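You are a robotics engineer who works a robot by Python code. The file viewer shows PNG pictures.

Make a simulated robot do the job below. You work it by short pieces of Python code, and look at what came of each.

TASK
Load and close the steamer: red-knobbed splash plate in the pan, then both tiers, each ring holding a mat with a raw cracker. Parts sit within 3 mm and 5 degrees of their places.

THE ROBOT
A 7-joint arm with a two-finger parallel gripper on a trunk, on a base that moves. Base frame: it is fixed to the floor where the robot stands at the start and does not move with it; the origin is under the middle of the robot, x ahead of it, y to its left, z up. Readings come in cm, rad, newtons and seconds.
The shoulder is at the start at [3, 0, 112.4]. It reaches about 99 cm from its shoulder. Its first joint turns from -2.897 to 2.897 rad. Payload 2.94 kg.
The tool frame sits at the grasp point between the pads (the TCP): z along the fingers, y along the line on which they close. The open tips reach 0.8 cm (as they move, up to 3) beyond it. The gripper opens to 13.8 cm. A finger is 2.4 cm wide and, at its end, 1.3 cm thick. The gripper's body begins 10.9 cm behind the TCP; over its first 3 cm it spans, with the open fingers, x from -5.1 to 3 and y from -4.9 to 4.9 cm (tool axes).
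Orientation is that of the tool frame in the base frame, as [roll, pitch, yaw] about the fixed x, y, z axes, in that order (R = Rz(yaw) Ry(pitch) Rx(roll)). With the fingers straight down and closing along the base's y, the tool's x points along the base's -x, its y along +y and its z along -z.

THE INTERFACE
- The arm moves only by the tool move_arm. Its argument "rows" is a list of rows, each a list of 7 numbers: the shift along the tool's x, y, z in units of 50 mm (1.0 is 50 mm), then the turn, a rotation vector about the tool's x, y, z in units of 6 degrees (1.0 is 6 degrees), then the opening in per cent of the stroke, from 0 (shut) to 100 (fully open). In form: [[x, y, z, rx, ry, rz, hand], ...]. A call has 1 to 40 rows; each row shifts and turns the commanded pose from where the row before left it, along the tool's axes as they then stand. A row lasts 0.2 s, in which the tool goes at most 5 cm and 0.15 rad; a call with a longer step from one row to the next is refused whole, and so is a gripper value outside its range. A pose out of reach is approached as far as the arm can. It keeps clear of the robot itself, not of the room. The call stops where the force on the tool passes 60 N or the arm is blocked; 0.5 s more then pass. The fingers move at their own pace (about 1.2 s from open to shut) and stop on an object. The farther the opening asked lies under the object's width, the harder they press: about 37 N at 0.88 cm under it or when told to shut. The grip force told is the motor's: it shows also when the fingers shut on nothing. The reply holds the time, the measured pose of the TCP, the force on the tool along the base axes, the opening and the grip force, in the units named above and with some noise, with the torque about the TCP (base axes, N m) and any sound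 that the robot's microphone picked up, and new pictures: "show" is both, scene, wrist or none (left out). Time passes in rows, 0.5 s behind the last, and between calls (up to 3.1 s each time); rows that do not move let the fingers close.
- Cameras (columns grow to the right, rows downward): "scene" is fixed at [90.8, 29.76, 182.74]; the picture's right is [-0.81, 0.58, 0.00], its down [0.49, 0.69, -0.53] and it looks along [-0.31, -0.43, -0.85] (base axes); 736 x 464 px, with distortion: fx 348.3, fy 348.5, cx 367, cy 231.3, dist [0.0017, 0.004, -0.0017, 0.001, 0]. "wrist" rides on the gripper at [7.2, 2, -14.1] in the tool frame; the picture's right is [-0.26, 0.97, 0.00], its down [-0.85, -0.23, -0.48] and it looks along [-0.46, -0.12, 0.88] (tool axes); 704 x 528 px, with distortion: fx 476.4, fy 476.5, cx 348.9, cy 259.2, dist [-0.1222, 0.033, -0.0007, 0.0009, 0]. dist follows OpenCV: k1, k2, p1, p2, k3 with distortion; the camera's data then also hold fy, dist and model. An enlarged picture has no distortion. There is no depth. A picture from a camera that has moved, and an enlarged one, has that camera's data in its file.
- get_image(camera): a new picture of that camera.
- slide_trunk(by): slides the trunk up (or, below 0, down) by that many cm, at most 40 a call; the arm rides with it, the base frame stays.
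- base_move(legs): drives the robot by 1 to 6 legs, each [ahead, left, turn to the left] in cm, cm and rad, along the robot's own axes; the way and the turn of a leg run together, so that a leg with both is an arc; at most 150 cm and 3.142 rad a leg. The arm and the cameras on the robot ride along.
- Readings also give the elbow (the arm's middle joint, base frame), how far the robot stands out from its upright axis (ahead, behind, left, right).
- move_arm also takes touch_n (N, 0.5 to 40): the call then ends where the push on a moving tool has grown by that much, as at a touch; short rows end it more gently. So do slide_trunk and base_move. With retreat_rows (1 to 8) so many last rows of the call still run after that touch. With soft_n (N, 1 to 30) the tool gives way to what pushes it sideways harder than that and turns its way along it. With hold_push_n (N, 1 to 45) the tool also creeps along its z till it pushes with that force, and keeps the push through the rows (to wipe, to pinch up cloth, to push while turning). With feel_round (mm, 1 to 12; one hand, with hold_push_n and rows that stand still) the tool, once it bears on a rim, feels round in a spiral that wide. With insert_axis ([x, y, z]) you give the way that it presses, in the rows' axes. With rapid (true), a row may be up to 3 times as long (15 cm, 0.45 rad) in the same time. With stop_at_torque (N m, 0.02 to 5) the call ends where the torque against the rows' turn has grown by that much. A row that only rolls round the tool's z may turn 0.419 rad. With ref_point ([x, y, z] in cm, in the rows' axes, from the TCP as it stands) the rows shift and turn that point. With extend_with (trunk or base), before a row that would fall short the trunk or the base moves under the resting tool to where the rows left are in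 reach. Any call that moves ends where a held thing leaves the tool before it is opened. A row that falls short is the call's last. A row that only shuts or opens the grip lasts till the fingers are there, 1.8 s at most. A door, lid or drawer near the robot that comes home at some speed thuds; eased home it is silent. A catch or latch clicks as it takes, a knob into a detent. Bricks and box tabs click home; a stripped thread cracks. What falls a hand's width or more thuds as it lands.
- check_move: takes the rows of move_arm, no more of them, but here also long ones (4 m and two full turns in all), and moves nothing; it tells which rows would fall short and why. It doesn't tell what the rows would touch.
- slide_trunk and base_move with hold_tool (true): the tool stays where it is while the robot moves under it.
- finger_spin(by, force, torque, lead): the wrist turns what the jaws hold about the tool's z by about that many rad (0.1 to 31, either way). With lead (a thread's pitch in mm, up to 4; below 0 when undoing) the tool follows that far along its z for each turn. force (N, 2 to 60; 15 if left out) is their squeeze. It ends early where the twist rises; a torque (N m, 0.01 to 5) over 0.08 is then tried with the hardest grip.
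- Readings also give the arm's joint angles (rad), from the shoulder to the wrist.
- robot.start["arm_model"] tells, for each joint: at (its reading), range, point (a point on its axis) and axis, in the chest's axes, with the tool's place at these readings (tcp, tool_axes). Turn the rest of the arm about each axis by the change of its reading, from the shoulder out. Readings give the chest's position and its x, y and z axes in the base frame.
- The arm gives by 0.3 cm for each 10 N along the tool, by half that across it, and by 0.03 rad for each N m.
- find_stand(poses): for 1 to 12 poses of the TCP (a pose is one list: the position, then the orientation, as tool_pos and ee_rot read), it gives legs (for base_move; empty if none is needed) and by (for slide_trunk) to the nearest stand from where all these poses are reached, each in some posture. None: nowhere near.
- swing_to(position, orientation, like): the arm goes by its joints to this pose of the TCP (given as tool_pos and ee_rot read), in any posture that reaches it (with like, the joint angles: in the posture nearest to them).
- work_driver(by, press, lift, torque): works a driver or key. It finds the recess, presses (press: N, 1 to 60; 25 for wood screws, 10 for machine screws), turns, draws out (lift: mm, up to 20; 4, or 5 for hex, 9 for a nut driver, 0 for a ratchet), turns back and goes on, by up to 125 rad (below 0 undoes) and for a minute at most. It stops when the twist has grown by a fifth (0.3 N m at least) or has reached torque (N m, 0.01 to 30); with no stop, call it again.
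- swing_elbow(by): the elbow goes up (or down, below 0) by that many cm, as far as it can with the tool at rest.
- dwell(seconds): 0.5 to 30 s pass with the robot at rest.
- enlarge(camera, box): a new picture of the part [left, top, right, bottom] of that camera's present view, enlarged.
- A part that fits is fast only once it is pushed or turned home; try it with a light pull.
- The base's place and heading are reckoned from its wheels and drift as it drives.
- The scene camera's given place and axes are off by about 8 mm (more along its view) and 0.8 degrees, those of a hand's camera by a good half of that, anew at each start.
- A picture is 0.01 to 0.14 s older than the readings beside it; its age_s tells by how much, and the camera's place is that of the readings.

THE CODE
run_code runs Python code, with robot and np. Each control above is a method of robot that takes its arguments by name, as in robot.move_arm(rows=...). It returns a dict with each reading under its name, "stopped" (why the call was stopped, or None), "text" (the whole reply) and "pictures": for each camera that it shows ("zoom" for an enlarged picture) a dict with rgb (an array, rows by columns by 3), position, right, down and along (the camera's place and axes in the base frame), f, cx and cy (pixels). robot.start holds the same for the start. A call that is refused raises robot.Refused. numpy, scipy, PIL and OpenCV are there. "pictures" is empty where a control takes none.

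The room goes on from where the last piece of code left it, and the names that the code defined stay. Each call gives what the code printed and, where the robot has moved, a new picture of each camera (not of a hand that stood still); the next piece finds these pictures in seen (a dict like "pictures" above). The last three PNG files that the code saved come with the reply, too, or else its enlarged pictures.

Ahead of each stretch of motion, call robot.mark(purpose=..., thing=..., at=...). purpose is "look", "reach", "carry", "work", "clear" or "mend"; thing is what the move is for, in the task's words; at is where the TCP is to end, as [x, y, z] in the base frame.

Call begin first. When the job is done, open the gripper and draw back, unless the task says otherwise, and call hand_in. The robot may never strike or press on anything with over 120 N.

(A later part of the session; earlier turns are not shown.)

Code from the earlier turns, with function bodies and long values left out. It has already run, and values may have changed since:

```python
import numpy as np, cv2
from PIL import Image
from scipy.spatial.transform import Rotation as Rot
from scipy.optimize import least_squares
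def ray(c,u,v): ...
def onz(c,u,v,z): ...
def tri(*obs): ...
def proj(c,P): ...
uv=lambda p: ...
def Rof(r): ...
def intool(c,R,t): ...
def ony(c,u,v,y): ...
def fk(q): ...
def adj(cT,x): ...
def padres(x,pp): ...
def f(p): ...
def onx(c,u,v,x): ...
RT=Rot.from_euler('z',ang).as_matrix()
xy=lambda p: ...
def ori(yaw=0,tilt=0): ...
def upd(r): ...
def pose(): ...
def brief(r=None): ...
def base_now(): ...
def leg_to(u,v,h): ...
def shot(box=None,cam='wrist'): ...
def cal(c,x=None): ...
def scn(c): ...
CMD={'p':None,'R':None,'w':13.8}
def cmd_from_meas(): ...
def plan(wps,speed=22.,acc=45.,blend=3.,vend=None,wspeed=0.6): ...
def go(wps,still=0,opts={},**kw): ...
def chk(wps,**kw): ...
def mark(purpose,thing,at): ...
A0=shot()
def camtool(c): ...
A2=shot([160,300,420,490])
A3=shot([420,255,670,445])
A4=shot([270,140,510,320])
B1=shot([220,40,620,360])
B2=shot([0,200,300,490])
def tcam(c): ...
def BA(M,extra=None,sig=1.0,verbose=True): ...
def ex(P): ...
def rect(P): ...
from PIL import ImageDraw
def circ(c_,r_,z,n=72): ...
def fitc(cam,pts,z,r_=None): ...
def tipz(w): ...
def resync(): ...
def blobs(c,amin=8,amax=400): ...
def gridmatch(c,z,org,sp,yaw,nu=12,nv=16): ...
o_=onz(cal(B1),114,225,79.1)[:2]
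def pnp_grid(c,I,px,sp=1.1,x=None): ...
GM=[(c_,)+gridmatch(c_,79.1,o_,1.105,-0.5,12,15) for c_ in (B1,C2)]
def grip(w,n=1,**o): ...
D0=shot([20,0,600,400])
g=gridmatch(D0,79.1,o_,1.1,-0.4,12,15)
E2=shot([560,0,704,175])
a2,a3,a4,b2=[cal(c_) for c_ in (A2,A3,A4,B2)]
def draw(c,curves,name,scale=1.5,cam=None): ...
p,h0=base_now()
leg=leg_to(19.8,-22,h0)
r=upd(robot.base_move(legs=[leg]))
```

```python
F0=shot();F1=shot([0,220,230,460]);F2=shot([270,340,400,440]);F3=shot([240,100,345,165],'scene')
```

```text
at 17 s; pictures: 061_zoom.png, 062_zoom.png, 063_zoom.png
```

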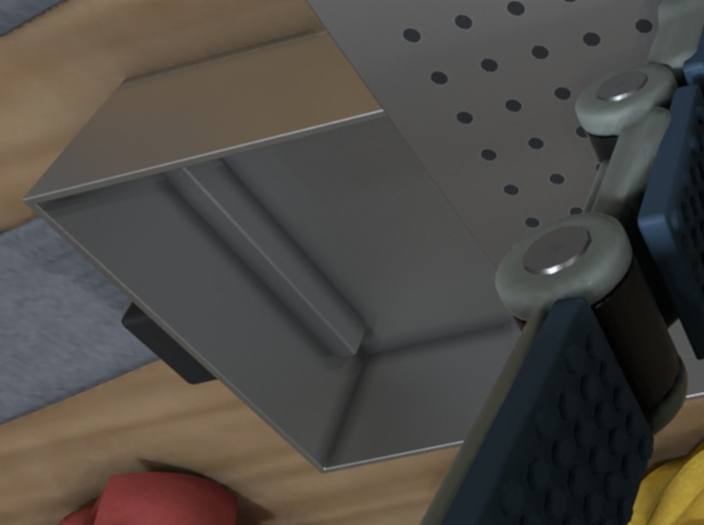

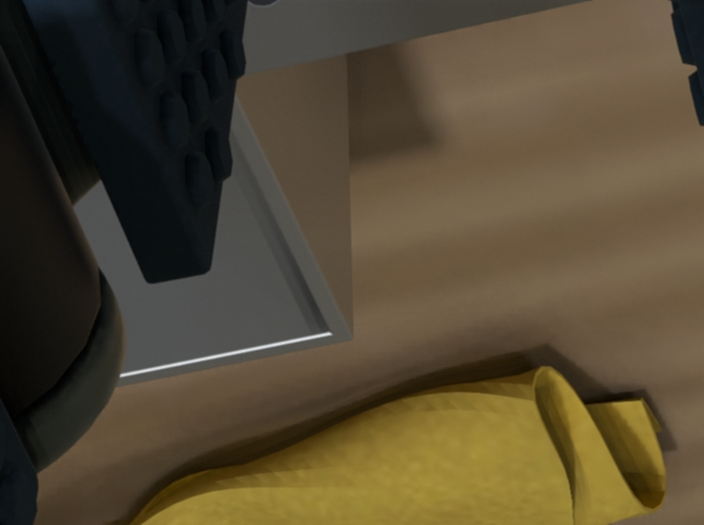

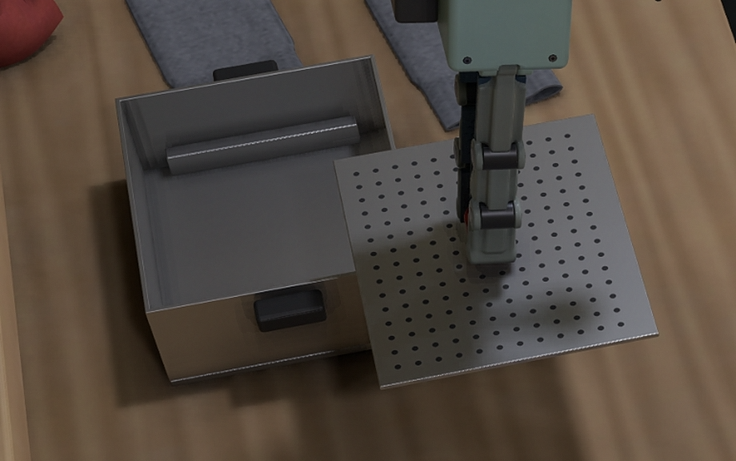

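```python
f1c,f2c=cal(F1),cal(F2)
for z in (83,83.5,84,84.5):
    P=np.array([onz(f1c,24,199,z),onz(f1c,323,472,z),onz(f2c,353,340,z)]);e=np.diff(P,axis=0)
    print(z,(P[0]+P[2])/2,np.linalg.norm(e,axis=1),np.degrees(np.arctan2(e[0,1],e[0,0])),np.degrees(np.arctan2(-e[1,0],e[1,1])))
# plate pose in the tool frame
F4=shot([20,0,600,400]);tD,RD_=camtool(D0);gD=gridmatch(D0,79.1,o_,1.1,-0.4,12,15)
blF=blobs(F4);idx=[np.argmin(np.linalg.norm(blF-p,axis=1)) for p in gD[1]];dd=blF[idx]-gD[1];ok=np.linalg.norm(dd,axis=1)<4;print('slip px',dd[ok].mean(0),dd[ok].std(0),ok.sum())
cT=tcam(F4);X=np.c_[gD[0][ok]*1.1,np.zeros(ok.sum())];Rg=(RT.T@RD_).T
s=least_squares(lambda q:(proj(cT,(Rg@Rot.from_rotvec(q[3:]).as_matrix()@X.T).T+q[:3])-blF[idx][ok]).ravel(),[6,-7,2,0,0,0])
PLo,PLR=s.x[:3],Rg@Rot.from_rotvec(s.x[3:]).as_matrix()
def onplane(c,u,v,o,n):
    p,d=ray(c,u,v);return p+d*((o-p)@n)/(d@n)
bb=cal(B1);og=pnp_grid(B1,GM[0][1],GM[0][2]);Rb=Rot.from_rotvec(np.radians(og[1])).as_matrix()
cor=np.array([Rb.T@(onplane(bb,*p,og[0],Rb[:,2])-og[0]) for p in [(51,187),(634,28),(608,402),(186,491)]]);print(cor,rect(cor))
PLc=PLo+PLR@cor.mean(0);print('plate centre in tool',PLc)
t,R=camtool(F4);Rt=RT.T@R;t=uv(t);print('now',t+Rt@PLc,np.degrees(Rot.from_matrix(Rt@PLR).as_rotvec()))
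PW=np.array([t+Rt@(PLo+PLR@c_) for c_ in cor]);S3=scn(F3)
obs=np.array([(594,115),(658,333),(381,386),(334,159)],float);dl=obs-proj(S3,PW);print(dl)
S3c=dict(S3);S3c['cx']+=dl[:,0].mean();S3c['cy']+=dl[:,1].mean()
print(tri((S3c,371,55),(f1c,24,199)),tri((S3c,115,98),(f1c,323,472)),tri((S3c,146,313),(f2c,353,340)),'ledge',tri((S3c,167,158),(f1c,356,352)))
```

```text
83 [ 81.58 -60.96  83.  ] [16.38 19.4 ] -0.38942683427370683 -0.8991078210429144
83.5 [ 81.08 -60.55  83.5 ] [16.02 18.97] -0.3894268342736531 -0.8991078210429112
84 [ 80.57 -60.15  84.  ] [15.65 18.53] -0.38942683427370023 -0.8991078210429072
84.5 [ 80.07 -59.74  84.5 ] [15.28 18.1 ] -0.38942683427369706 -0.8991078210429476
slip px [-0.01 -0.14] [0.07 0.07] 128
[[-1.82 -1.44 -0.  ]
 [-1.8  16.49  0.  ]
 [13.19 16.55  0.  ]
 [13.1  -1.52  0.  ]] (array([5.67, 7.52, 0.  ]), array([17.93, 14.99, 18.07, 14.92]), array([-0.06,  0.24, -0.28, -0.3 ]))
plate centre in tool [0.29 0.01 3.51]
now [ 69.03 -45.01  89.44] [-0.03  0.11 -0.37]
[[-0.54 21.79]
 [-0.33 20.7 ]
 [ 2.93 20.68]
 [ 1.09 21.36]]
(array([ 72.96, -70.09,  83.47]), [0.05, 0.05]) (array([ 88.58, -69.78,  83.78]), [0.03, 0.03]) (array([ 88.66, -50.94,  83.85]), [0.06, 0.06]) ledge (array([ 86.56, -68.54,  79.8 ]), [0.03, 0.03])
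at 17 s; pictures: 064_zoom.png
```

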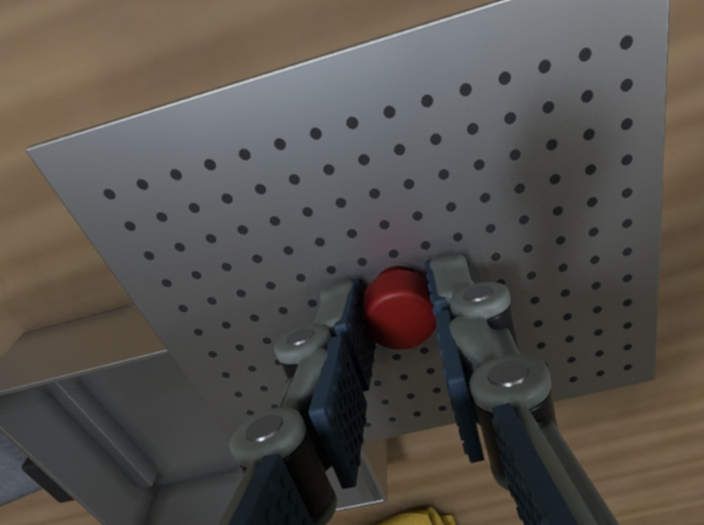

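```python
def resync(c=None):
    t,R=pose()
    if c is not None:
        t2,R2=camtool(c);t=(t+t2)/2;R=Rot.from_matrix([R,R2]).mean().as_matrix()
    CMD['p'],CMD['R']=t,R
resync(F4)
Rk=RT@Rot.from_euler('z',-0.6,degrees=True).as_matrix()@PLR.T
def tcp_for(c_,Rk,off): return np.array(c_)-RT.T@Rk@off
p1_=tcp_for((80.8,-60.35,87.5),Rk,PLc);p2_=tcp_for((80.8,-60.35,84.6),Rk,PLc);print(p2_)
mark('carry','splash plate',tcp_for((80.8,-60.35,80),Rk,PLc))
r=go([(p1_,Rk,None),(p2_,None,None)],vend=8,blend=2,speed=18)
H0=shot();H1=shot([240,100,325,160],'scene')
```

```text
[ 80.49 -60.36  88.11]
t 19.5 uvz [ 80.41 -60.42  88.32] roll,tilt,yaw [-0.09  9.74 -0.43] w 2.39 grip 36.9 F [-1.25 -0.36 -1.3 ] T [-0.01 -0.04 -0.04] stop None
    ['joint angles: [0.787, 1.073, 0.356, 0.983, -0.255, 0.984, -0.497]', "joints allow a turn about the tool's z of: [3.84, -2.793]"]
    rows 9 err [-0.08 -0.07  0.21] [-0.05  0.07  0.16]
at 19 s; pictures: scene, wrist, 067_zoom.png
```

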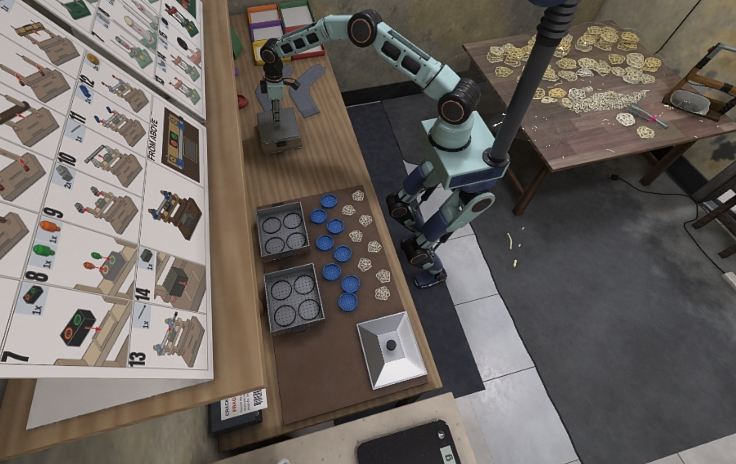

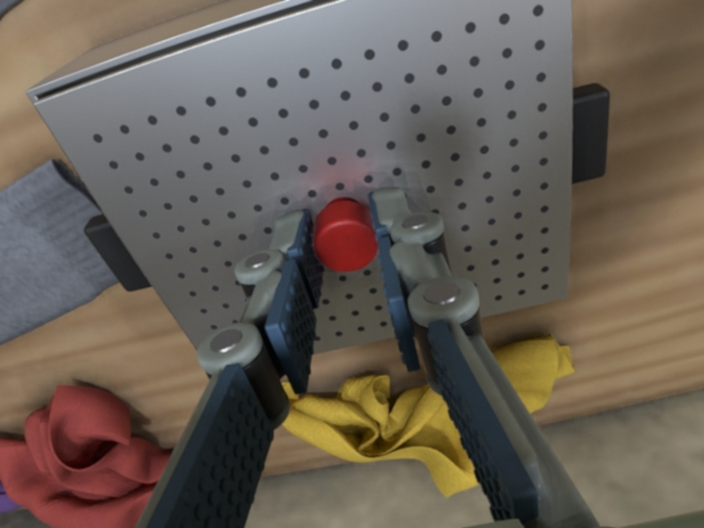

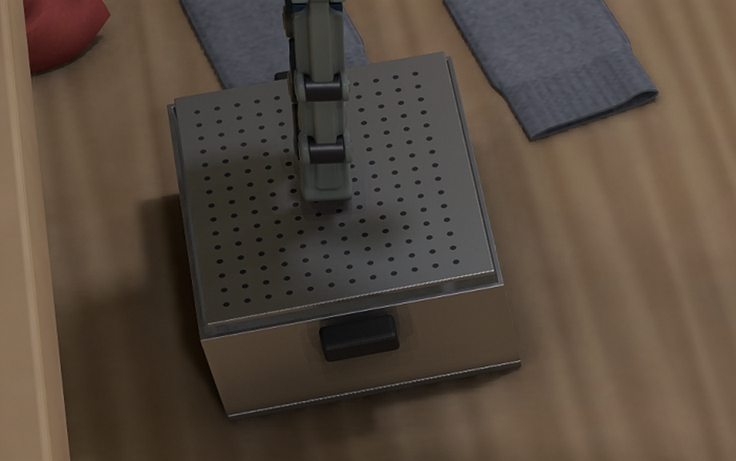

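```python
H2=shot([10,50,150,155]);H3=shot([60,200,180,300]);H4=shot([530,70,660,195])
```

```text
at 19 s; pictures: 069_zoom.png, 070_zoom.png, 071_zoom.png
```

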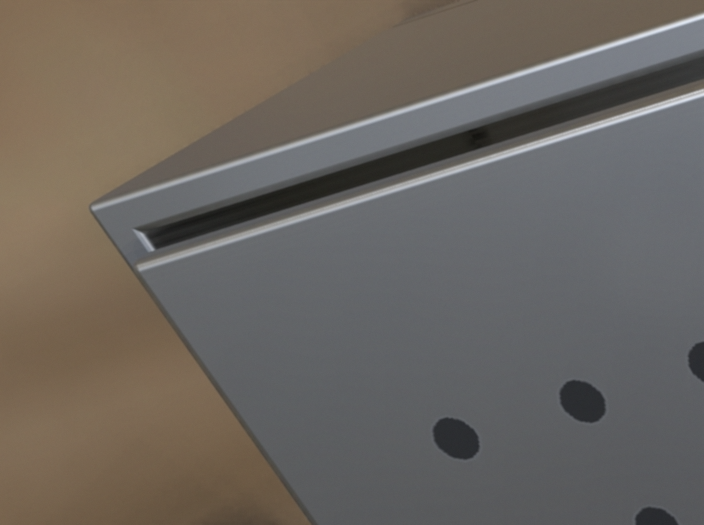

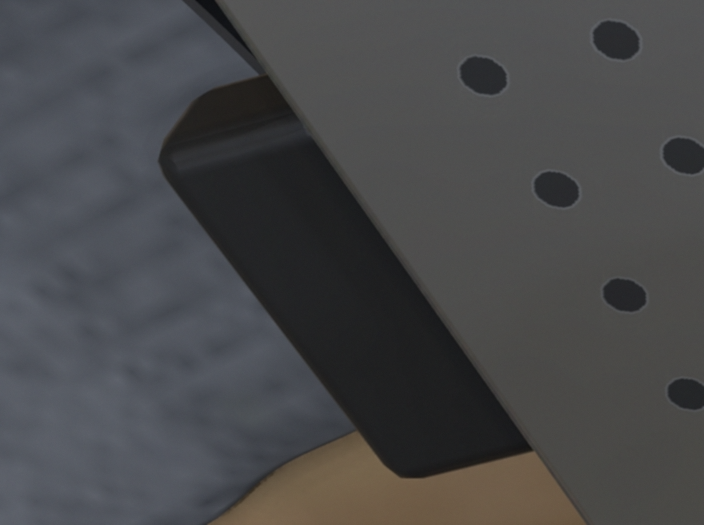

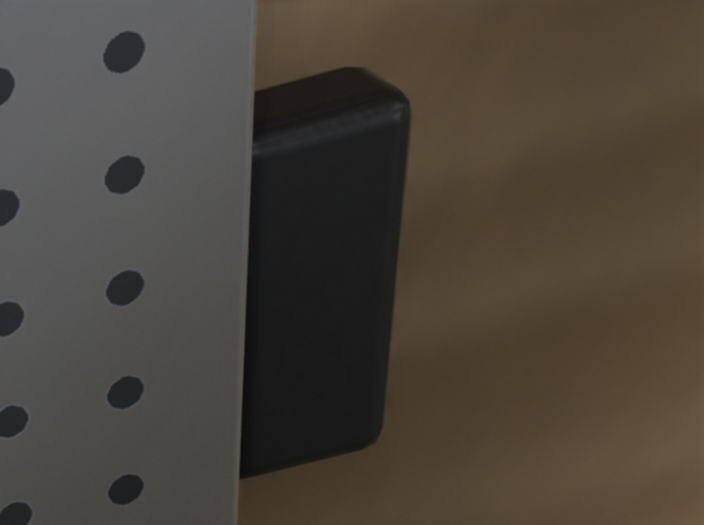

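```python
h2,h3,h4,h0_=[cal(c_) for c_ in (H2,H3,H4,H0)]
t,R=camtool(H2);Rt=RT.T@R;t=uv(t);pc=t+Rt@PLc;print('plate',pc,np.degrees(Rot.from_matrix(Rt@PLR).as_rotvec()))
print('corner',tri((h2,91,208),(f1c,24,199)), 'plate corner',onz(h2,138,269,pc[2]))
for z in (83.6,83.8):
    print(z,'outer',onz(h2,91,208,z),onz(h2,700,17,z),'inner',onz(h2,134,230,z),onz(h2,700,54,z))
for z in (82.8,83.2):
    A_=np.array([onz(h3,*p,z) for p in [(175,185),(375,452)]]);B_=np.array([onz(h4,*p,z) for p in [(409,130),(384,420)]])
    print(z,A_,B_,(A_[:,1].mean()+B_[:,1].mean())/2,'far edges',onz(h3,480,464,z),onz(h4,300,464,z))
S4=scn(H1);PW=np.array([t+Rt@(PLo+PLR@c_) for c_ in cor]);dl=np.array([(443,52),(494,271),(207,323),(175,98)])-proj(S4,PW);print(dl)
S4['cx']+=dl[:,0].mean();S4['cy']+=dl[:,1].mean()
for z in (83.6,83.8): print(rect([onz(S4,*p,z) for p in [(451,56),(505,285),(201,339),(167,105)]]))
```

```text
plate [ 80.84 -60.26  84.69] [-0.06  0.02 -0.33]
corner (array([ 73.02, -70.17,  83.34]), [0.01, 0.01]) plate corner [ 73.34 -69.19  84.69]
83.6 outer [ 73.   -69.98  83.6 ] [ 73.04 -64.77  83.6 ] inner [ 73.23 -69.78  83.6 ] [ 73.27 -64.91  83.6 ]
83.8 outer [ 72.98 -69.84  83.8 ] [ 73.01 -64.69  83.8 ] inner [ 73.21 -69.64  83.8 ] [ 73.24 -64.83  83.8 ]
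82.8 [[ 79.57 -72.01  82.8 ]
 [ 82.8  -72.06  82.8 ]] [[ 79.77 -48.89  82.8 ]
 [ 83.07 -48.89  82.8 ]] -60.46362718501987 far edges [ 83.24 -71.21  82.8 ] [ 83.37 -49.77  82.8 ]
83.2 [[ 79.38 -71.69  83.2 ]
 [ 82.54 -71.75  83.2 ]] [[ 79.57 -49.1   83.2 ]
 [ 82.8  -49.1   83.2 ]] -60.41189272101073 far edges [ 82.96 -70.92  83.2 ] [ 83.09 -49.96  83.2 ]
[[ 2.93 24.46]
 [ 5.23 24.74]
 [ 7.54 24.33]
 [ 5.95 26.17]]
(array([ 80.95, -60.79,  83.6 ]), array([18.94, 15.85, 18.78, 15.8 ]), array([ 0.02, -0.43, -0.1 ,  0.15]))
(array([ 80.94, -60.54,  83.8 ]), array([18.9 , 15.81, 18.74, 15.77]), array([ 0.02, -0.43, -0.1 ,  0.15]))
at 19 s; pictures: none, as the robot has not moved
```

```python
resync(H2);p0=uv(CMD['p']);Rk2=Rot.from_euler('z',-0.15,degrees=True).as_matrix()@CMD['R']
r=go([(p0+[0.02,-0.17,-0.4],Rk2,None),(p0+[0.02,-0.17,-5.4],None,None)],speed=4,blend=.2,opts=dict(touch_n=4))
print(uv(pose()[0]+pose()[1]@PLc))
```

```text
t 22.2 uvz [ 80.48 -60.4   83.73] roll,tilt,yaw [ 0.03  9.85 -0.83] w 2.39 grip 37.0 F [-0.43 -0.27  0.6 ] T [0.03 0.   0.04] stop stopped in row 7: the force on the tool changed by as much as was asked; the commanded pose now lies on the row's line, as far along as the tool got
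    ['joint angles: [0.778, 1.143, 0.339, 0.976, -0.258, 0.92, -0.496]', "joints allow a turn about the tool's z of: [4.014, -2.793]", "stopped in row 7: the force on the tool changed by as much as was asked; the commanded pose now lies on the row's line, as far along as the tool got"]
    rows 7 err [-0.01  0.12  0.87] [ 0.13 -0.09 -0.28]
[ 80.8  -60.39  80.22]
at 22 s; pictures: scene, wrist
```

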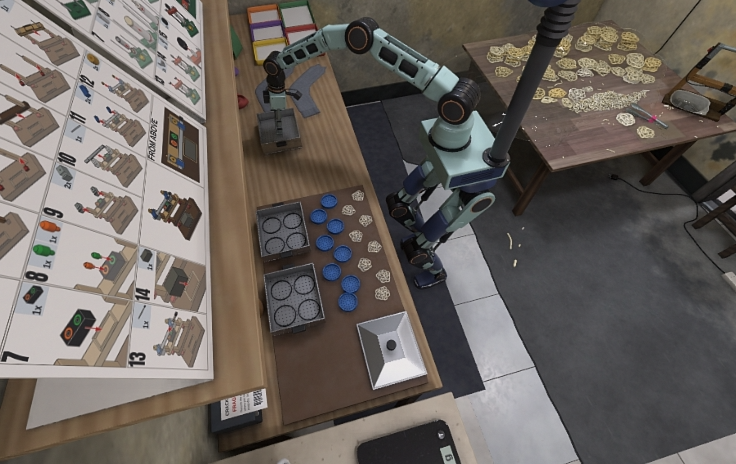

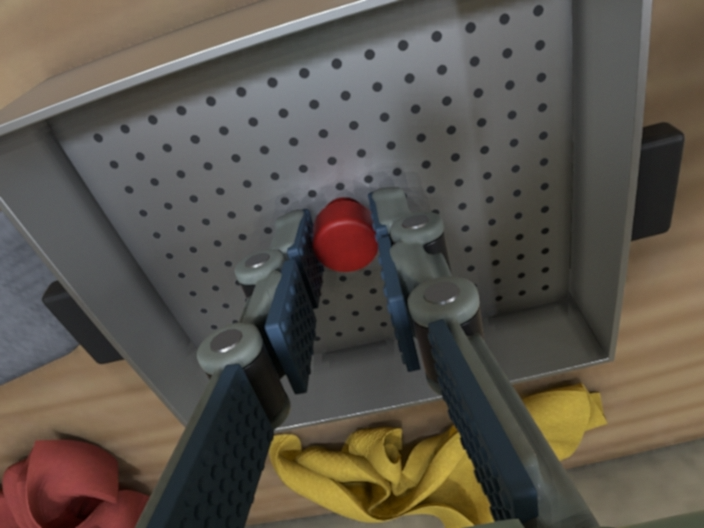

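```python
I0=shot();I1=shot([0,0,704,528]);I2=shot([520,280,650,390])
def hsv(c): return cv2.cvtColor(c['rgb'],cv2.COLOR_RGB2HSV).astype(float)
def crackers(c,z=79.3,cam=None):
    cc=cam or cal(c);rgb=cv2.GaussianBlur(c['rgb'].astype(np.float32),(0,0),.8);H=cv2.cvtColor(rgb.astype(np.uint8),cv2.COLOR_RGB2HSV)
    m=((H[...,1]<70)&(H[...,2]>125)&(rgb[...,0]>=rgb[...,2]+3)).astype(np.uint8);m=cv2.morphologyEx(m,cv2.MORPH_OPEN,np.ones((3,3)));m=cv2.morphologyEx(m,cv2.MORPH_CLOSE,np.ones((5,5)))
    out=[]
    for ct in cv2.findContours(m,cv2.RETR_EXTERNAL,cv2.CHAIN_APPROX_NONE)[0]:
        if len(ct)<60: continue
        hl=cv2.convexHull(ct)[:,0];P=np.array([onz(cc,*p,z)[:2] for p in hl.astype(float)],np.float32);(cx,cy),r_=cv2.minEnclosingCircle(P)
        if 1.9<r_<3.0 and cv2.contourArea(P)>10: out.append((np.array([cx,cy]),r_,P))
    return sorted(out,key=lambda o:o[0][1])
for o in crackers(A0): print(o[0],round(o[1],2))
def go2(first,wps,**kw):
    """one call: a row that works the fingers, then the path"""
    CMD['w']=first;opts=kw.pop('opts',{});rows,p,R,w=plan(wps,**kw);rows=[[0,0,0,0,0,0,first/13.8*100]]+rows
    r=upd(robot.move_arm(rows=rows,**opts));CMD['w']=w
    if r['stopped']: cmd_from_meas()
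    else: CMD['p'],CMD['R']=p,R
    pm,Rm=pose();brief(r);print('    rows',len(rows),'err',uv(pm-p),np.degrees(RT.T@Rot.from_matrix(Rm@R.T).as_rotvec()));return r
resync(I1);p0=uv(CMD['p'])
mark('clear','splash plate',p0+[-1.2,0,7.5])
r=go2(4.2,[(p0+[-1.2,0,7.5],None,None)])
J0=shot()
```

```text
[ 56.73 -18.92] 2.68
[ 61.91 -13.23] 2.61
[56.88 -7.44] 2.6
[62.01 -1.81] 2.63
[56.95  4.05] 2.61
[61.97  9.58] 2.6
[57.07 15.44] 2.58
[59.03 21.02] 2.7
t 23.9 uvz [ 79.15 -60.42  91.07] roll,tilt,yaw [ 0.03  9.85 -0.83] w 4.15 grip 0.2 F [ 0.64 -0.29  0.5 ] T [ 0.03 -0.02  0.03] stop None
    ['joint angles: [0.806, 0.998, 0.351, 1.04, -0.232, 1.0, -0.503]', "joints allow a turn about the tool's z of: [4.014, -2.793]"]
    rows 5 err [-0.13  0.02 -0.13] [ 0.05 -0.03  0.04]
at 24 s; pictures: scene, wrist, 075_zoom.png, 076_zoom.png
```

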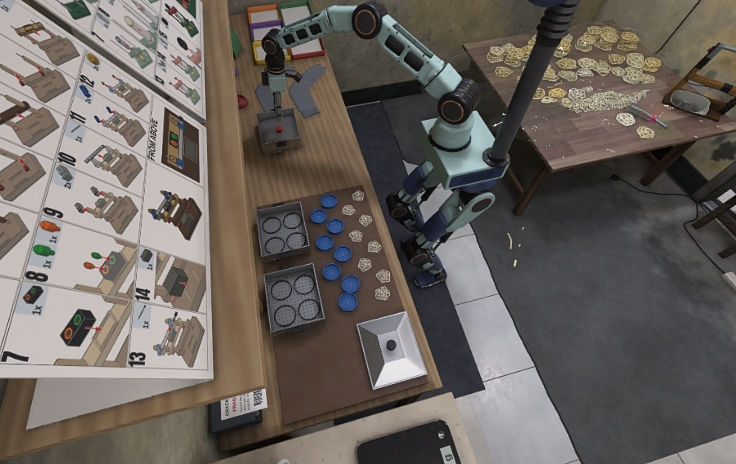

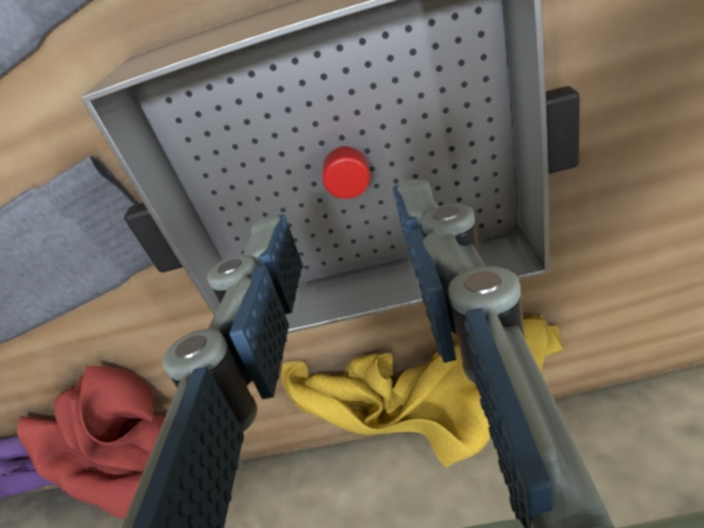

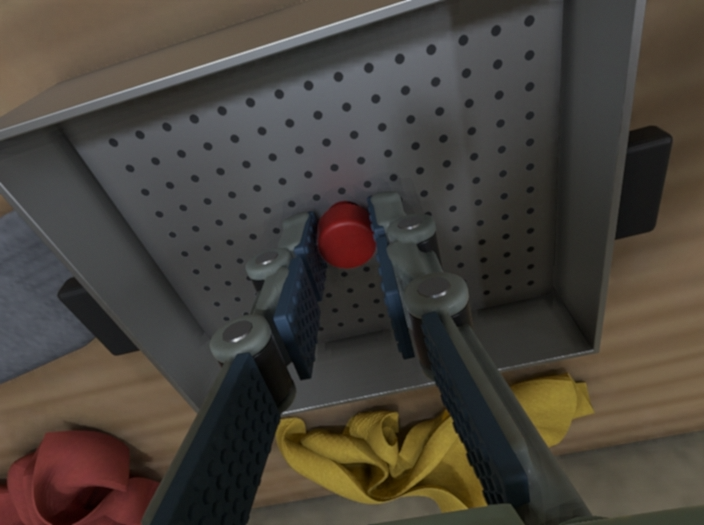

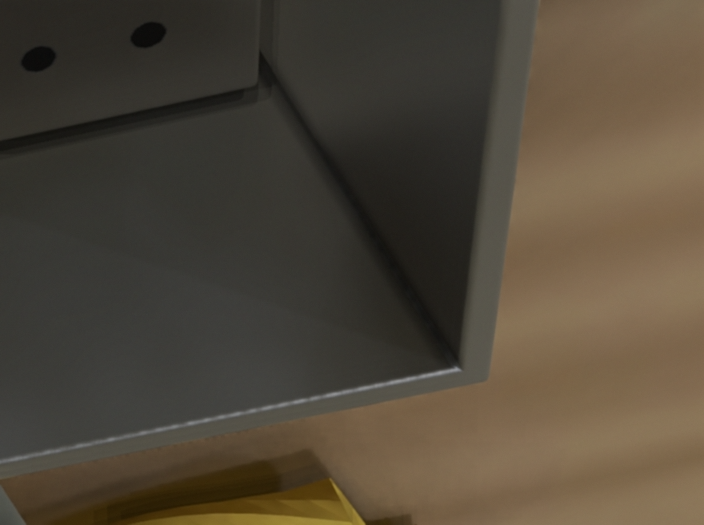

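```python
J1=shot([60,60,180,150]);J2=shot([490,220,600,305]);J3=shot([60,0,600,345])
mark('reach','raw cracker',(56.8,-18.9,82))
resync(J0)
r=go([((66,-35,92),None,7.5),((56.5,-18.9,87.5),ori(0,0),None)],blend=8)
K0=shot()
```

```text
t 27.2 uvz [ 56.52 -19.18  87.49] roll,tilt,yaw [-0.09 -0.06  0.08] w 7.44 grip 0.0 F [ 0.36 -0.4   0.4 ] T [-0.05  0.01  0.03] stop None
    ['joint angles: [0.215, 0.384, 0.326, 2.33, -0.278, 0.463, 0.339]', "joints allow a turn about the tool's z of: [4.014, -4.189]"]
    rows 14 err [ 0.02 -0.28 -0.01] [-0.09  0.06  0.08]
at 27 s; pictures: scene, wrist, 080_zoom.png, 081_zoom.png, 082_zoom.png
```

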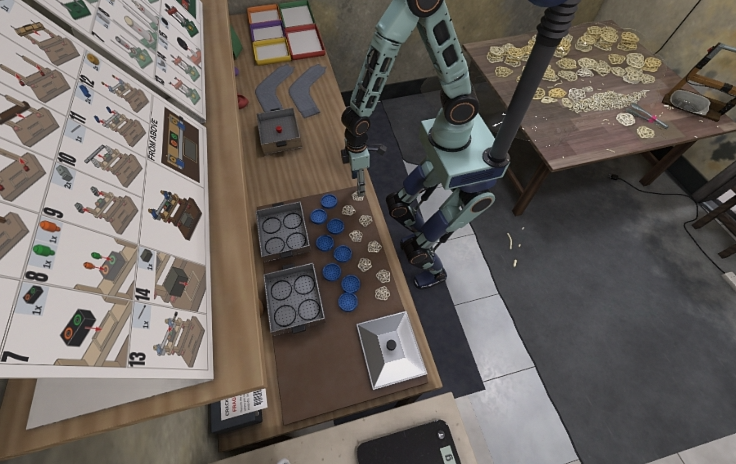

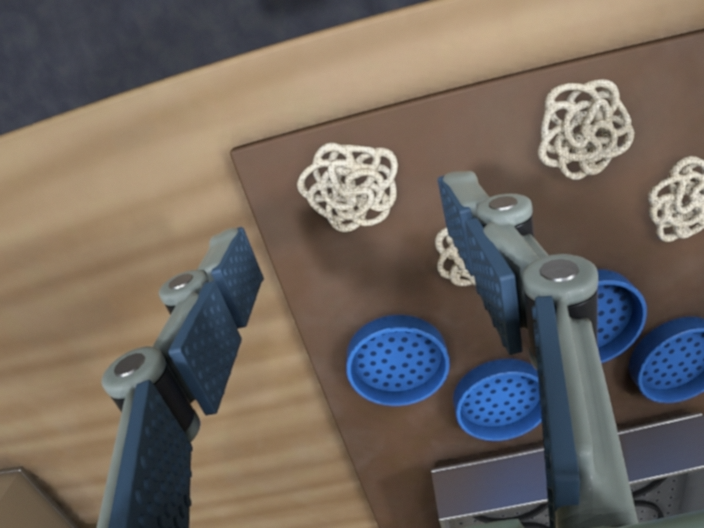

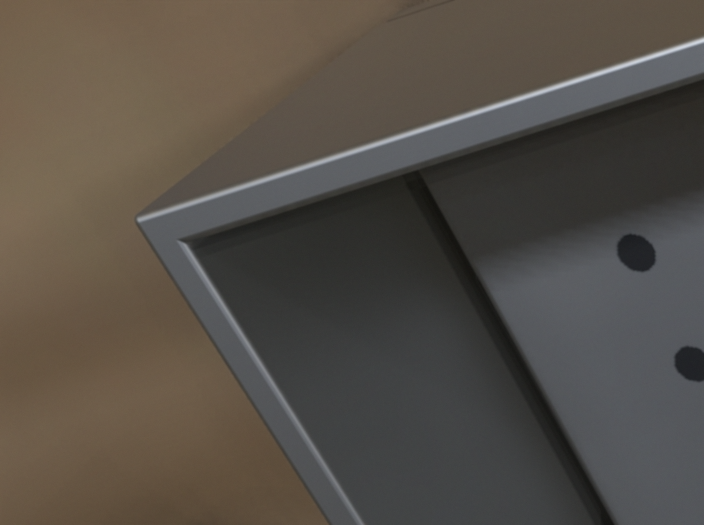

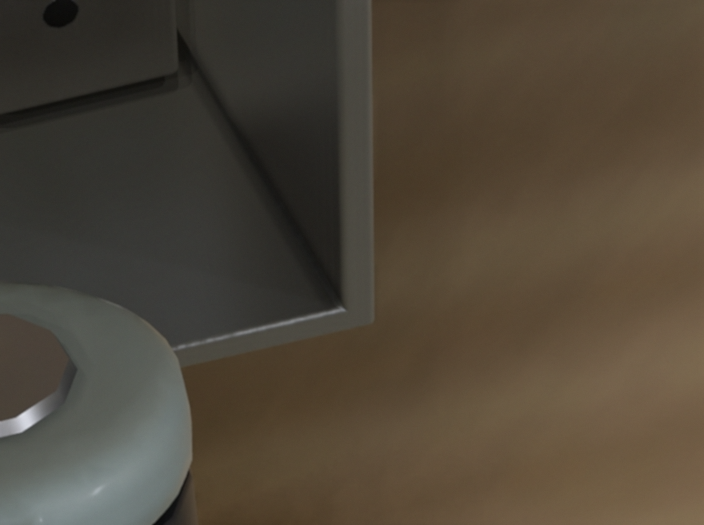

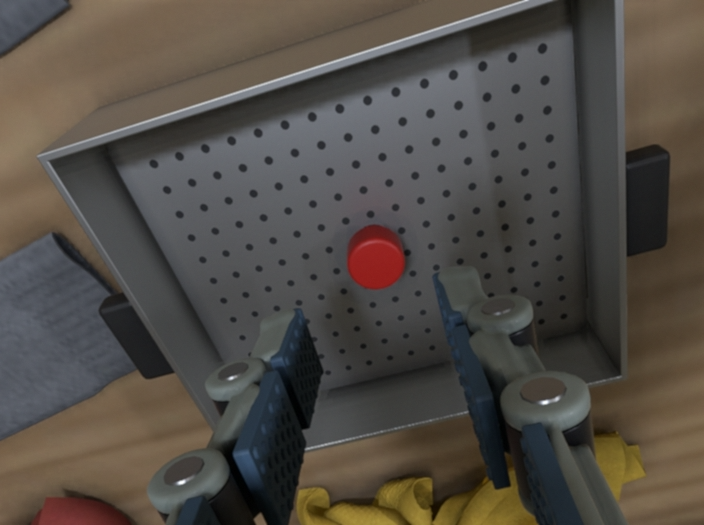

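```python
K1=shot([280,125,420,245]);K2=shot([330,305,470,415]);K3=shot([515,65,660,190])
```

```text
at 27 s; pictures: 086_zoom.png, 087_zoom.png, 088_zoom.png
```

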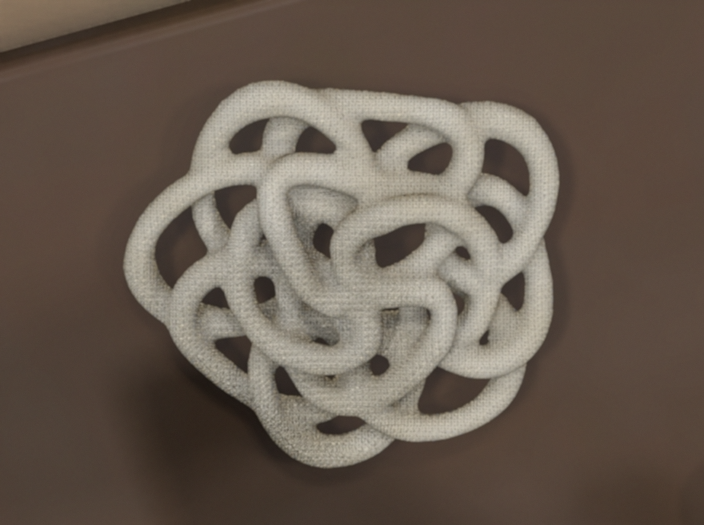

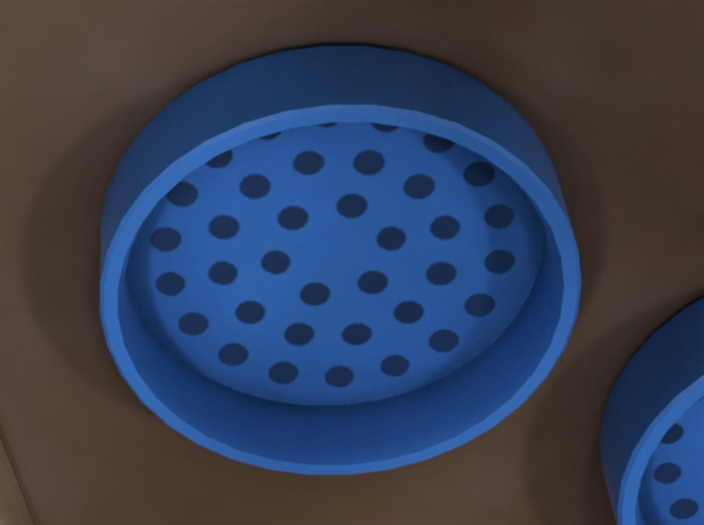

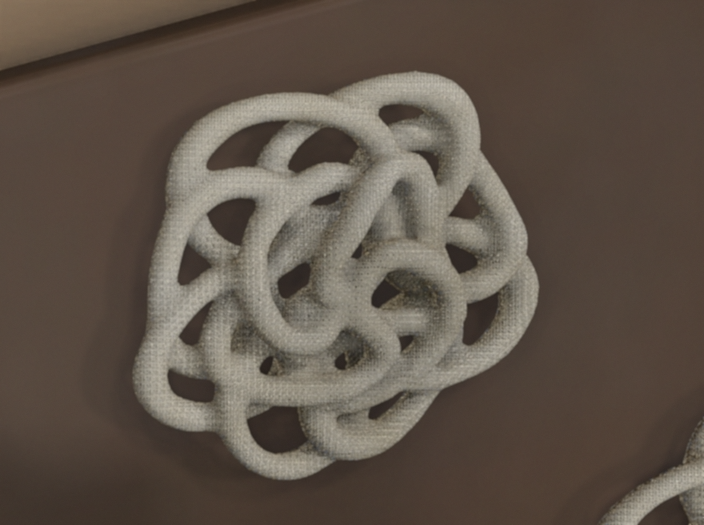

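```python
from scipy.ndimage import map_coordinates, gaussian_filter
def feat(c,kind):
    a_=c['rgb'].astype(np.float32)
    if kind=='blue': F=(a_[...,2]-a_[...,0])/(a_.sum(2)+30)*300
    elif kind=='gray': F=a_.mean(2)
    elif kind=='B': F=a_[...,2]
    return gaussian_filter(F,1.0)
def edges(cc,F,P,Pout,rng,sign,thr):
    """image points of the edge near the curve P; Pout lies on its outer side; sign=-1: feature falls outward"""
    q=proj(cc,P);n=proj(cc,Pout)-q
    tg=np.gradient(q,axis=0);nn=np.c_[tg[:,1],-tg[:,0]];nn/=np.linalg.norm(nn,axis=1)[:,None]+1e-9;nn*=np.sign((nn*n).sum(1))[:,None]
    ts=np.arange(-rng,rng+.01,.5);S=q[:,None]+nn[:,None]*ts[None,:,None]
    val=map_coordinates(F,[S[...,1],S[...,0]],order=1,mode='nearest');g=np.gradient(val,axis=1)*2*sign
    k=np.clip(g.argmax(1),1,len(ts)-2);i=np.arange(len(q));y0,y1,y2=g[i,k-1],g[i,k],g[i,k+1]
    off=np.clip(.5*(y0-y2)/(y0-2*y1+y2-1e-9),-1,1);e=q+nn*(ts[k]+.5*off)[:,None]
    ok=(y1>thr)&(k>1)&(k<len(ts)-2)&(e[:,0]>2)&(e[:,1]>2)&(e[:,0]<F.shape[1]-3)&(e[:,1]<F.shape[0]-3)
    return e,nn,ok
AN=np.linspace(0,2*np.pi,120,endpoint=False);DIR=np.c_[np.cos(AN),np.sin(AN),0*AN]
def cpts(c_,r_,z): return np.array([c_[0],c_[1],z])+r_*DIR
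def fitmodel(views,model,p0,rngs=(.35,.2,.1),prior=None):
    """views: list of (picture, cam); model(p,cam)-> list of (P,Pout,mask,feature,sign,thr)"""
    p=np.array(p0,float);Fs={}
    for rg in rngs:
        data=[]
        for vi,(c,cc) in enumerate(views):
            for ci,(P,Po,m,kind,sg,thr) in enumerate(model(p,cc)):
                if (vi,kind) not in Fs: Fs[vi,kind]=feat(c,kind)
                sc=cc['f']/np.linalg.norm(P.mean(0)-cc['position'])
                e,nn,ok=edges(cc,Fs[vi,kind],P,Po,max(2.5,rg*sc),sg,thr);data.append((vi,ci,e,nn,ok&m,sc))
        def f(q):
            ms=[model(q,cc) for c,cc in views]
            res=[((proj(views[vi][1],ms[vi][ci][0])-e)*nn).sum(1)[ok]/sc for vi,ci,e,nn,ok,sc in data]
            if prior: res.append(prior(q))
            return np.concatenate(res)
        s=least_squares(f,p,loss='cauchy',f_scale=max(.015,rg/6));p=s.x
    return p,(int((np.abs(s.fun)<.03).sum()),len(s.fun),round(float(np.median(np.abs(s.fun))),3))
def matmodel(c_,zb,zt,Ro,Ri,cc,inner=True):
    P=cpts(c_,Ro,zt);d=cc['position']-P;fac=(DIR*d).sum(1)/np.linalg.norm(d,axis=1)
    out=[(P,P+.1*DIR,fac<-.03,'blue',-1,3),(cpts(c_,Ro,zb),cpts(c_,Ro+.1,zb),fac>.05,'blue',-1,3)]
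    if inner: out+=[(P,P+.1*DIR,fac>.15,'B',-1,2),(cpts(c_,Ri,zt),cpts(c_,Ri+.1,zt),fac<-.2,'B',1,2)]
    return out
mm=lambda p,cc:matmodel(p[:2],p[2],p[3],p[4],p[5],cc)
p,info=fitmodel([(A4,cal(A4)),(E2,cal(E2))],mm,[73,-1.9,78.8,80.3,2.9,2.7],rngs=(.4,.2,.1,.07));print(np.round(p,3).tolist(),info)
for zb in (78.5,78.9):
    p,info=fitmodel([(K2,cal(K2))],lambda p,cc:matmodel(p[:2],zb,p[2],p[3],p[4],cc),[*onz(cal(K2),340,285,80.3)[:2],80.3,2.9,2.7],rngs=(.4,.2,.1,.07));print(zb,np.round(p,3).tolist(),info)
    print('floor',[fitc(cal(K2),[(135,310),(200,380),(320,405),(450,375),(530,290),(543,235)],zb+t_) for t_ in (.2,.3)])
draw(K2,[m[0][m[2]] for m in matmodel(p[:2],zb,p[2],p[3],p[4],cal(K2))],'k2.png')
print([(o[0],o[1]) for o in crackers(K1)+crackers(K3)])
print('pan',tri((cal(J2),375,322),(cal(I2),488,381),(f2c,353,340)),tri((cal(J1),137,219),(cal(H2),91,208),(f1c,24,199)))
```

```text
[73.246, -1.82, 78.892, 80.107, 3.019, 2.811] (262, 326, 0.012)
78.5 [68.22, -19.215, 79.737, 3.041, 2.84] (216, 216, 0.005)
floor [(array([ 68.28, -19.25,   2.77]), np.float64(0.027)), (array([ 68.2 , -19.24,   2.75]), np.float64(0.027))]
78.9 [67.884, -19.178, 80.116, 2.987, 2.79] (216, 216, 0.005)
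floor [(array([ 67.94, -19.21,   2.72]), np.float64(0.026)), (array([ 67.86, -19.2 ,   2.71]), np.float64(0.026))]
[(array([ 56.62, -19.03]), 2.5416529178619385), (array([56.7 , -7.54]), 2.561347007751465)]
pan (array([ 89.01, -51.03,  83.78]), [0.07, 0.04, 0.1]) (array([ 73.02, -70.17,  83.34]), [0.02, 0.02, 0.0])
at 27 s; pictures: k2.png
```

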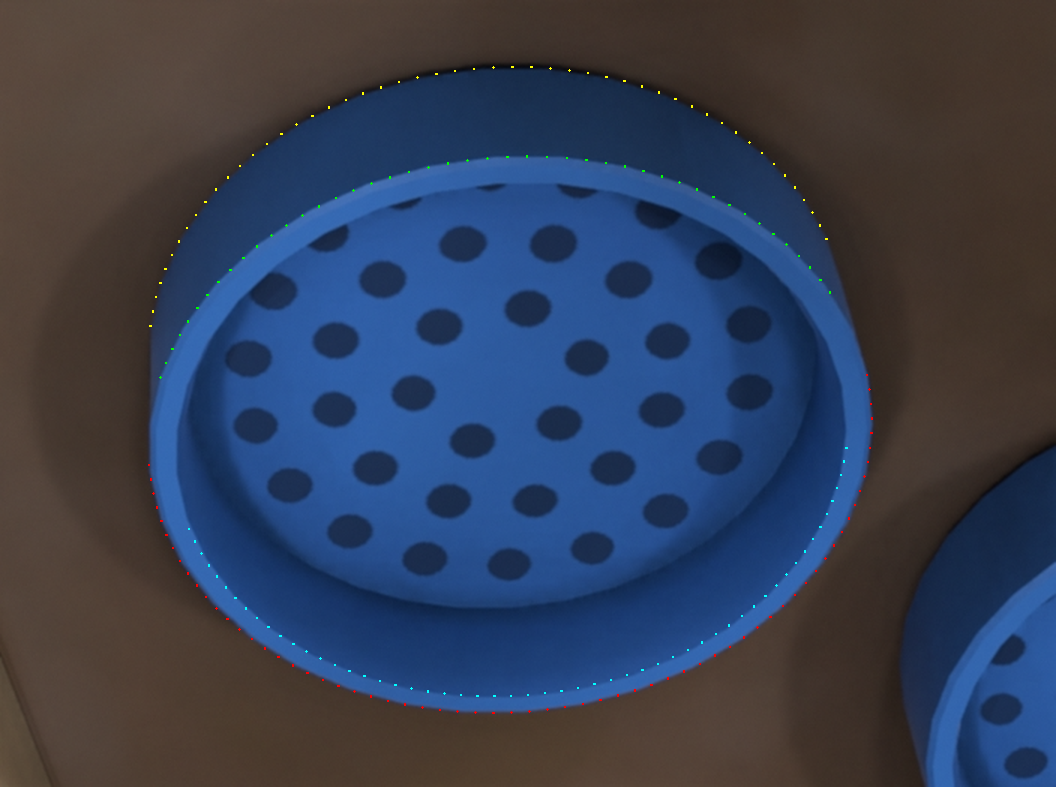

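```python
ZB=78.85
def cracker_contour(c,z,near=None,cam=None):
    cc=cam or cal(c);rgb=cv2.GaussianBlur(c['rgb'].astype(np.float32),(0,0),1.2);H=cv2.cvtColor(rgb.astype(np.uint8),cv2.COLOR_RGB2HSV)
    m=((H[...,1]<62)&(H[...,2]>100)&(rgb[...,0]>=rgb[...,2]+4)&(rgb[...,0]>=rgb[...,1]-1)).astype(np.uint8);m=cv2.morphologyEx(m,cv2.MORPH_OPEN,np.ones((5,5)));m=cv2.morphologyEx(m,cv2.MORPH_CLOSE,np.ones((5,5)))
    ct=max(cv2.findContours(m,cv2.RETR_EXTERNAL,cv2.CHAIN_APPROX_NONE)[0],key=cv2.contourArea)[::3,0].astype(float)
    P=np.array([onz(cc,*p,z)[:2] for p in ct],np.float32);(cx,cy),r_=cv2.minEnclosingCircle(P);return np.array([cx,cy]),r_,P
def widths(c_,P,yaws=range(-30,31,10)):
    for y in yaws:
        Q=(P-c_)@Rot.from_euler('z',y,degrees=True).as_matrix()[:2,:2];S=Q[np.abs(Q[:,0])<1.15];a_,b_=S[S[:,1].argmax()],S[S[:,1].argmin()]
        print('  yaw',y,'w %.2f mid %.2f  contact x %.2f %.2f'%(a_[1]-b_[1],(a_[1]+b_[1])/2,a_[0],b_[0]))
cc1,rr1,PP1=cracker_contour(K1,ZB+.35);print(cc1,rr1);widths(cc1,PP1)
draw(K1,[np.c_[PP1,np.full(len(PP1),ZB+.35)],cpts(cc1,rr1,ZB+.35)],'k1.png',1)
resync(K0)
r=go([((cc1[0],cc1[1],84),ori(0,0),6.0),((cc1[0],cc1[1],ZB+.3+tipz(4.7)),None,None)],vend=6,speed=14,blend=1.5)
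L1=shot([230,130,480,330])
```

```text
[ 56.65 -19.04] 2.562770128250122
  yaw -30 w 4.86 mid -0.05  contact x 0.10 0.51
  yaw -20 w 4.87 mid -0.11  contact x 0.44 0.21
  yaw -10 w 4.92 mid -0.10  contact x -0.80 -0.16
  yaw 0 w 4.97 mid -0.02  contact x -0.52 -0.35
  yaw 10 w 4.94 mid 0.07  contact x -0.29 -0.78
  yaw 20 w 4.81 mid 0.16  contact x -0.09 -1.02
  yaw 30 w 4.74 mid 0.17  contact x 0.27 1.09
t 28.7 uvz [ 56.65 -18.79  82.18] roll,tilt,yaw [0.38 0.06 0.03] w 5.96 grip 0.0 F [ 0.02 -0.63 -0.1 ] T [ 0.03 -0.02 -0.01] stop None
    ['joint angles: [0.12, 0.541, 0.223, 2.321, -0.361, 0.309, 0.419]', "joints allow a turn about the tool's z of: [4.014, -4.189]"]
    rows 5 err [0.   0.24 0.18] [ 0.38 -0.06  0.03]
at 29 s; pictures: scene, wrist, k1.png
```

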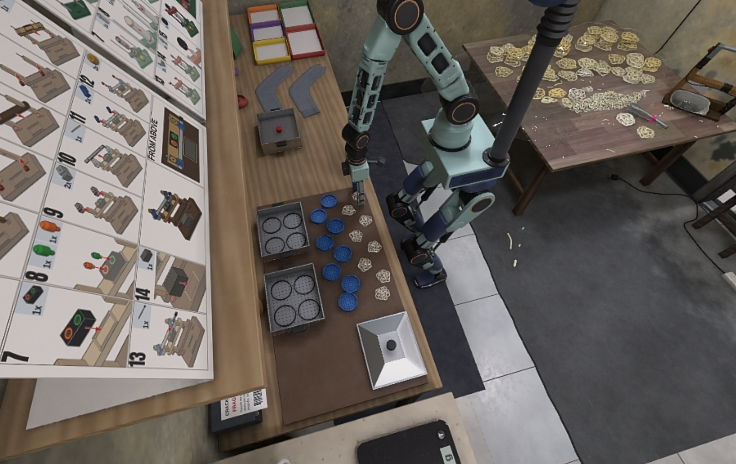

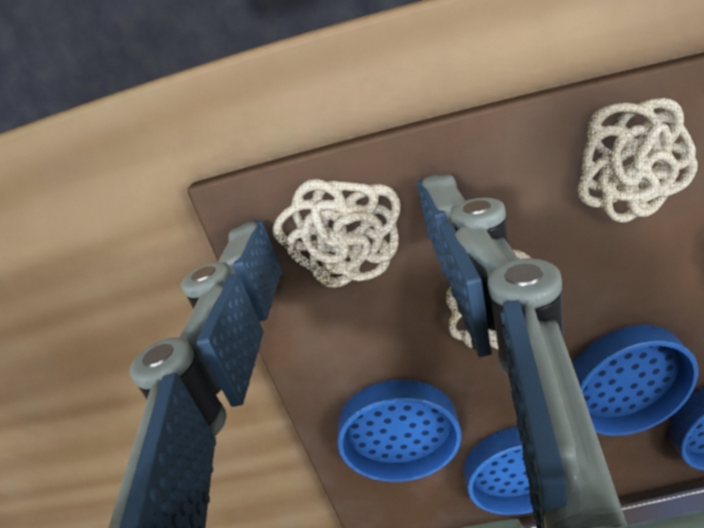

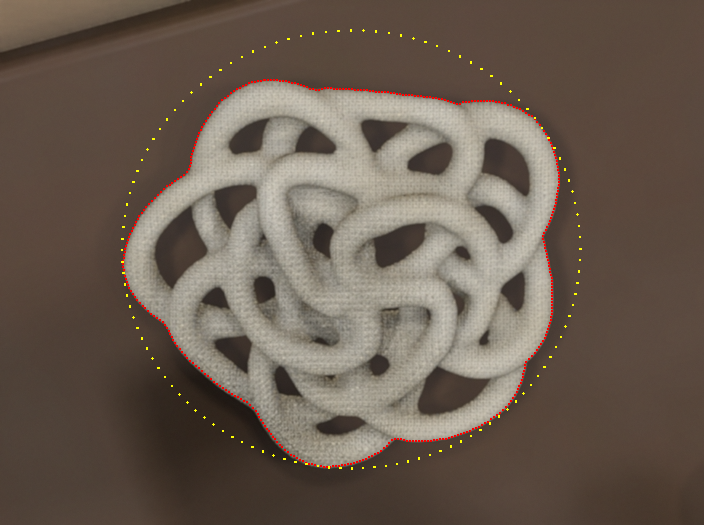

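```python
print(uv(camtool(L1)[0]),cracker_contour(L1,ZB+.35)[:2],fitmodel([(seen['wrist'],cal(seen['wrist']))],lambda p,cc:matmodel(p,ZB,ZB+1.22,3.0,2.8,cc),[67.9,-19.2]))
resync(L1);p0=uv(CMD['p'])
r=go([((56.65,-19.03,ZB+.25+tipz(4.9)),ori(0,0),4.8)],speed=3,still=2)
L2=shot([230,130,480,330])
```

```text
[ 56.64 -19.    82.03] (array([ 56.66, -19.21]), 2.5690395832061768) (array([ 67.91, -19.38]), (111, 218, 0.029))
t 29.3 uvz [ 56.76 -19.06  81.79] roll,tilt,yaw [ 0.09 -0.    0.03] w 5.0 grip 5.0 F [0.6  0.12 1.2 ] T [ 0.02 -0.02  0.  ] stop None
    ['mean force: [-0.43, 0.24, 1.07]', 'joint angles: [0.106, 0.545, 0.211, 2.32, -0.368, 0.309, 0.428]', "joints allow a turn about the tool's z of: [4.014, -4.189]"]
    rows 3 err [ 0.11 -0.03 -0.14] [0.09 0.   0.03]
at 29 s; pictures: scene, wrist, 093_zoom.png
```

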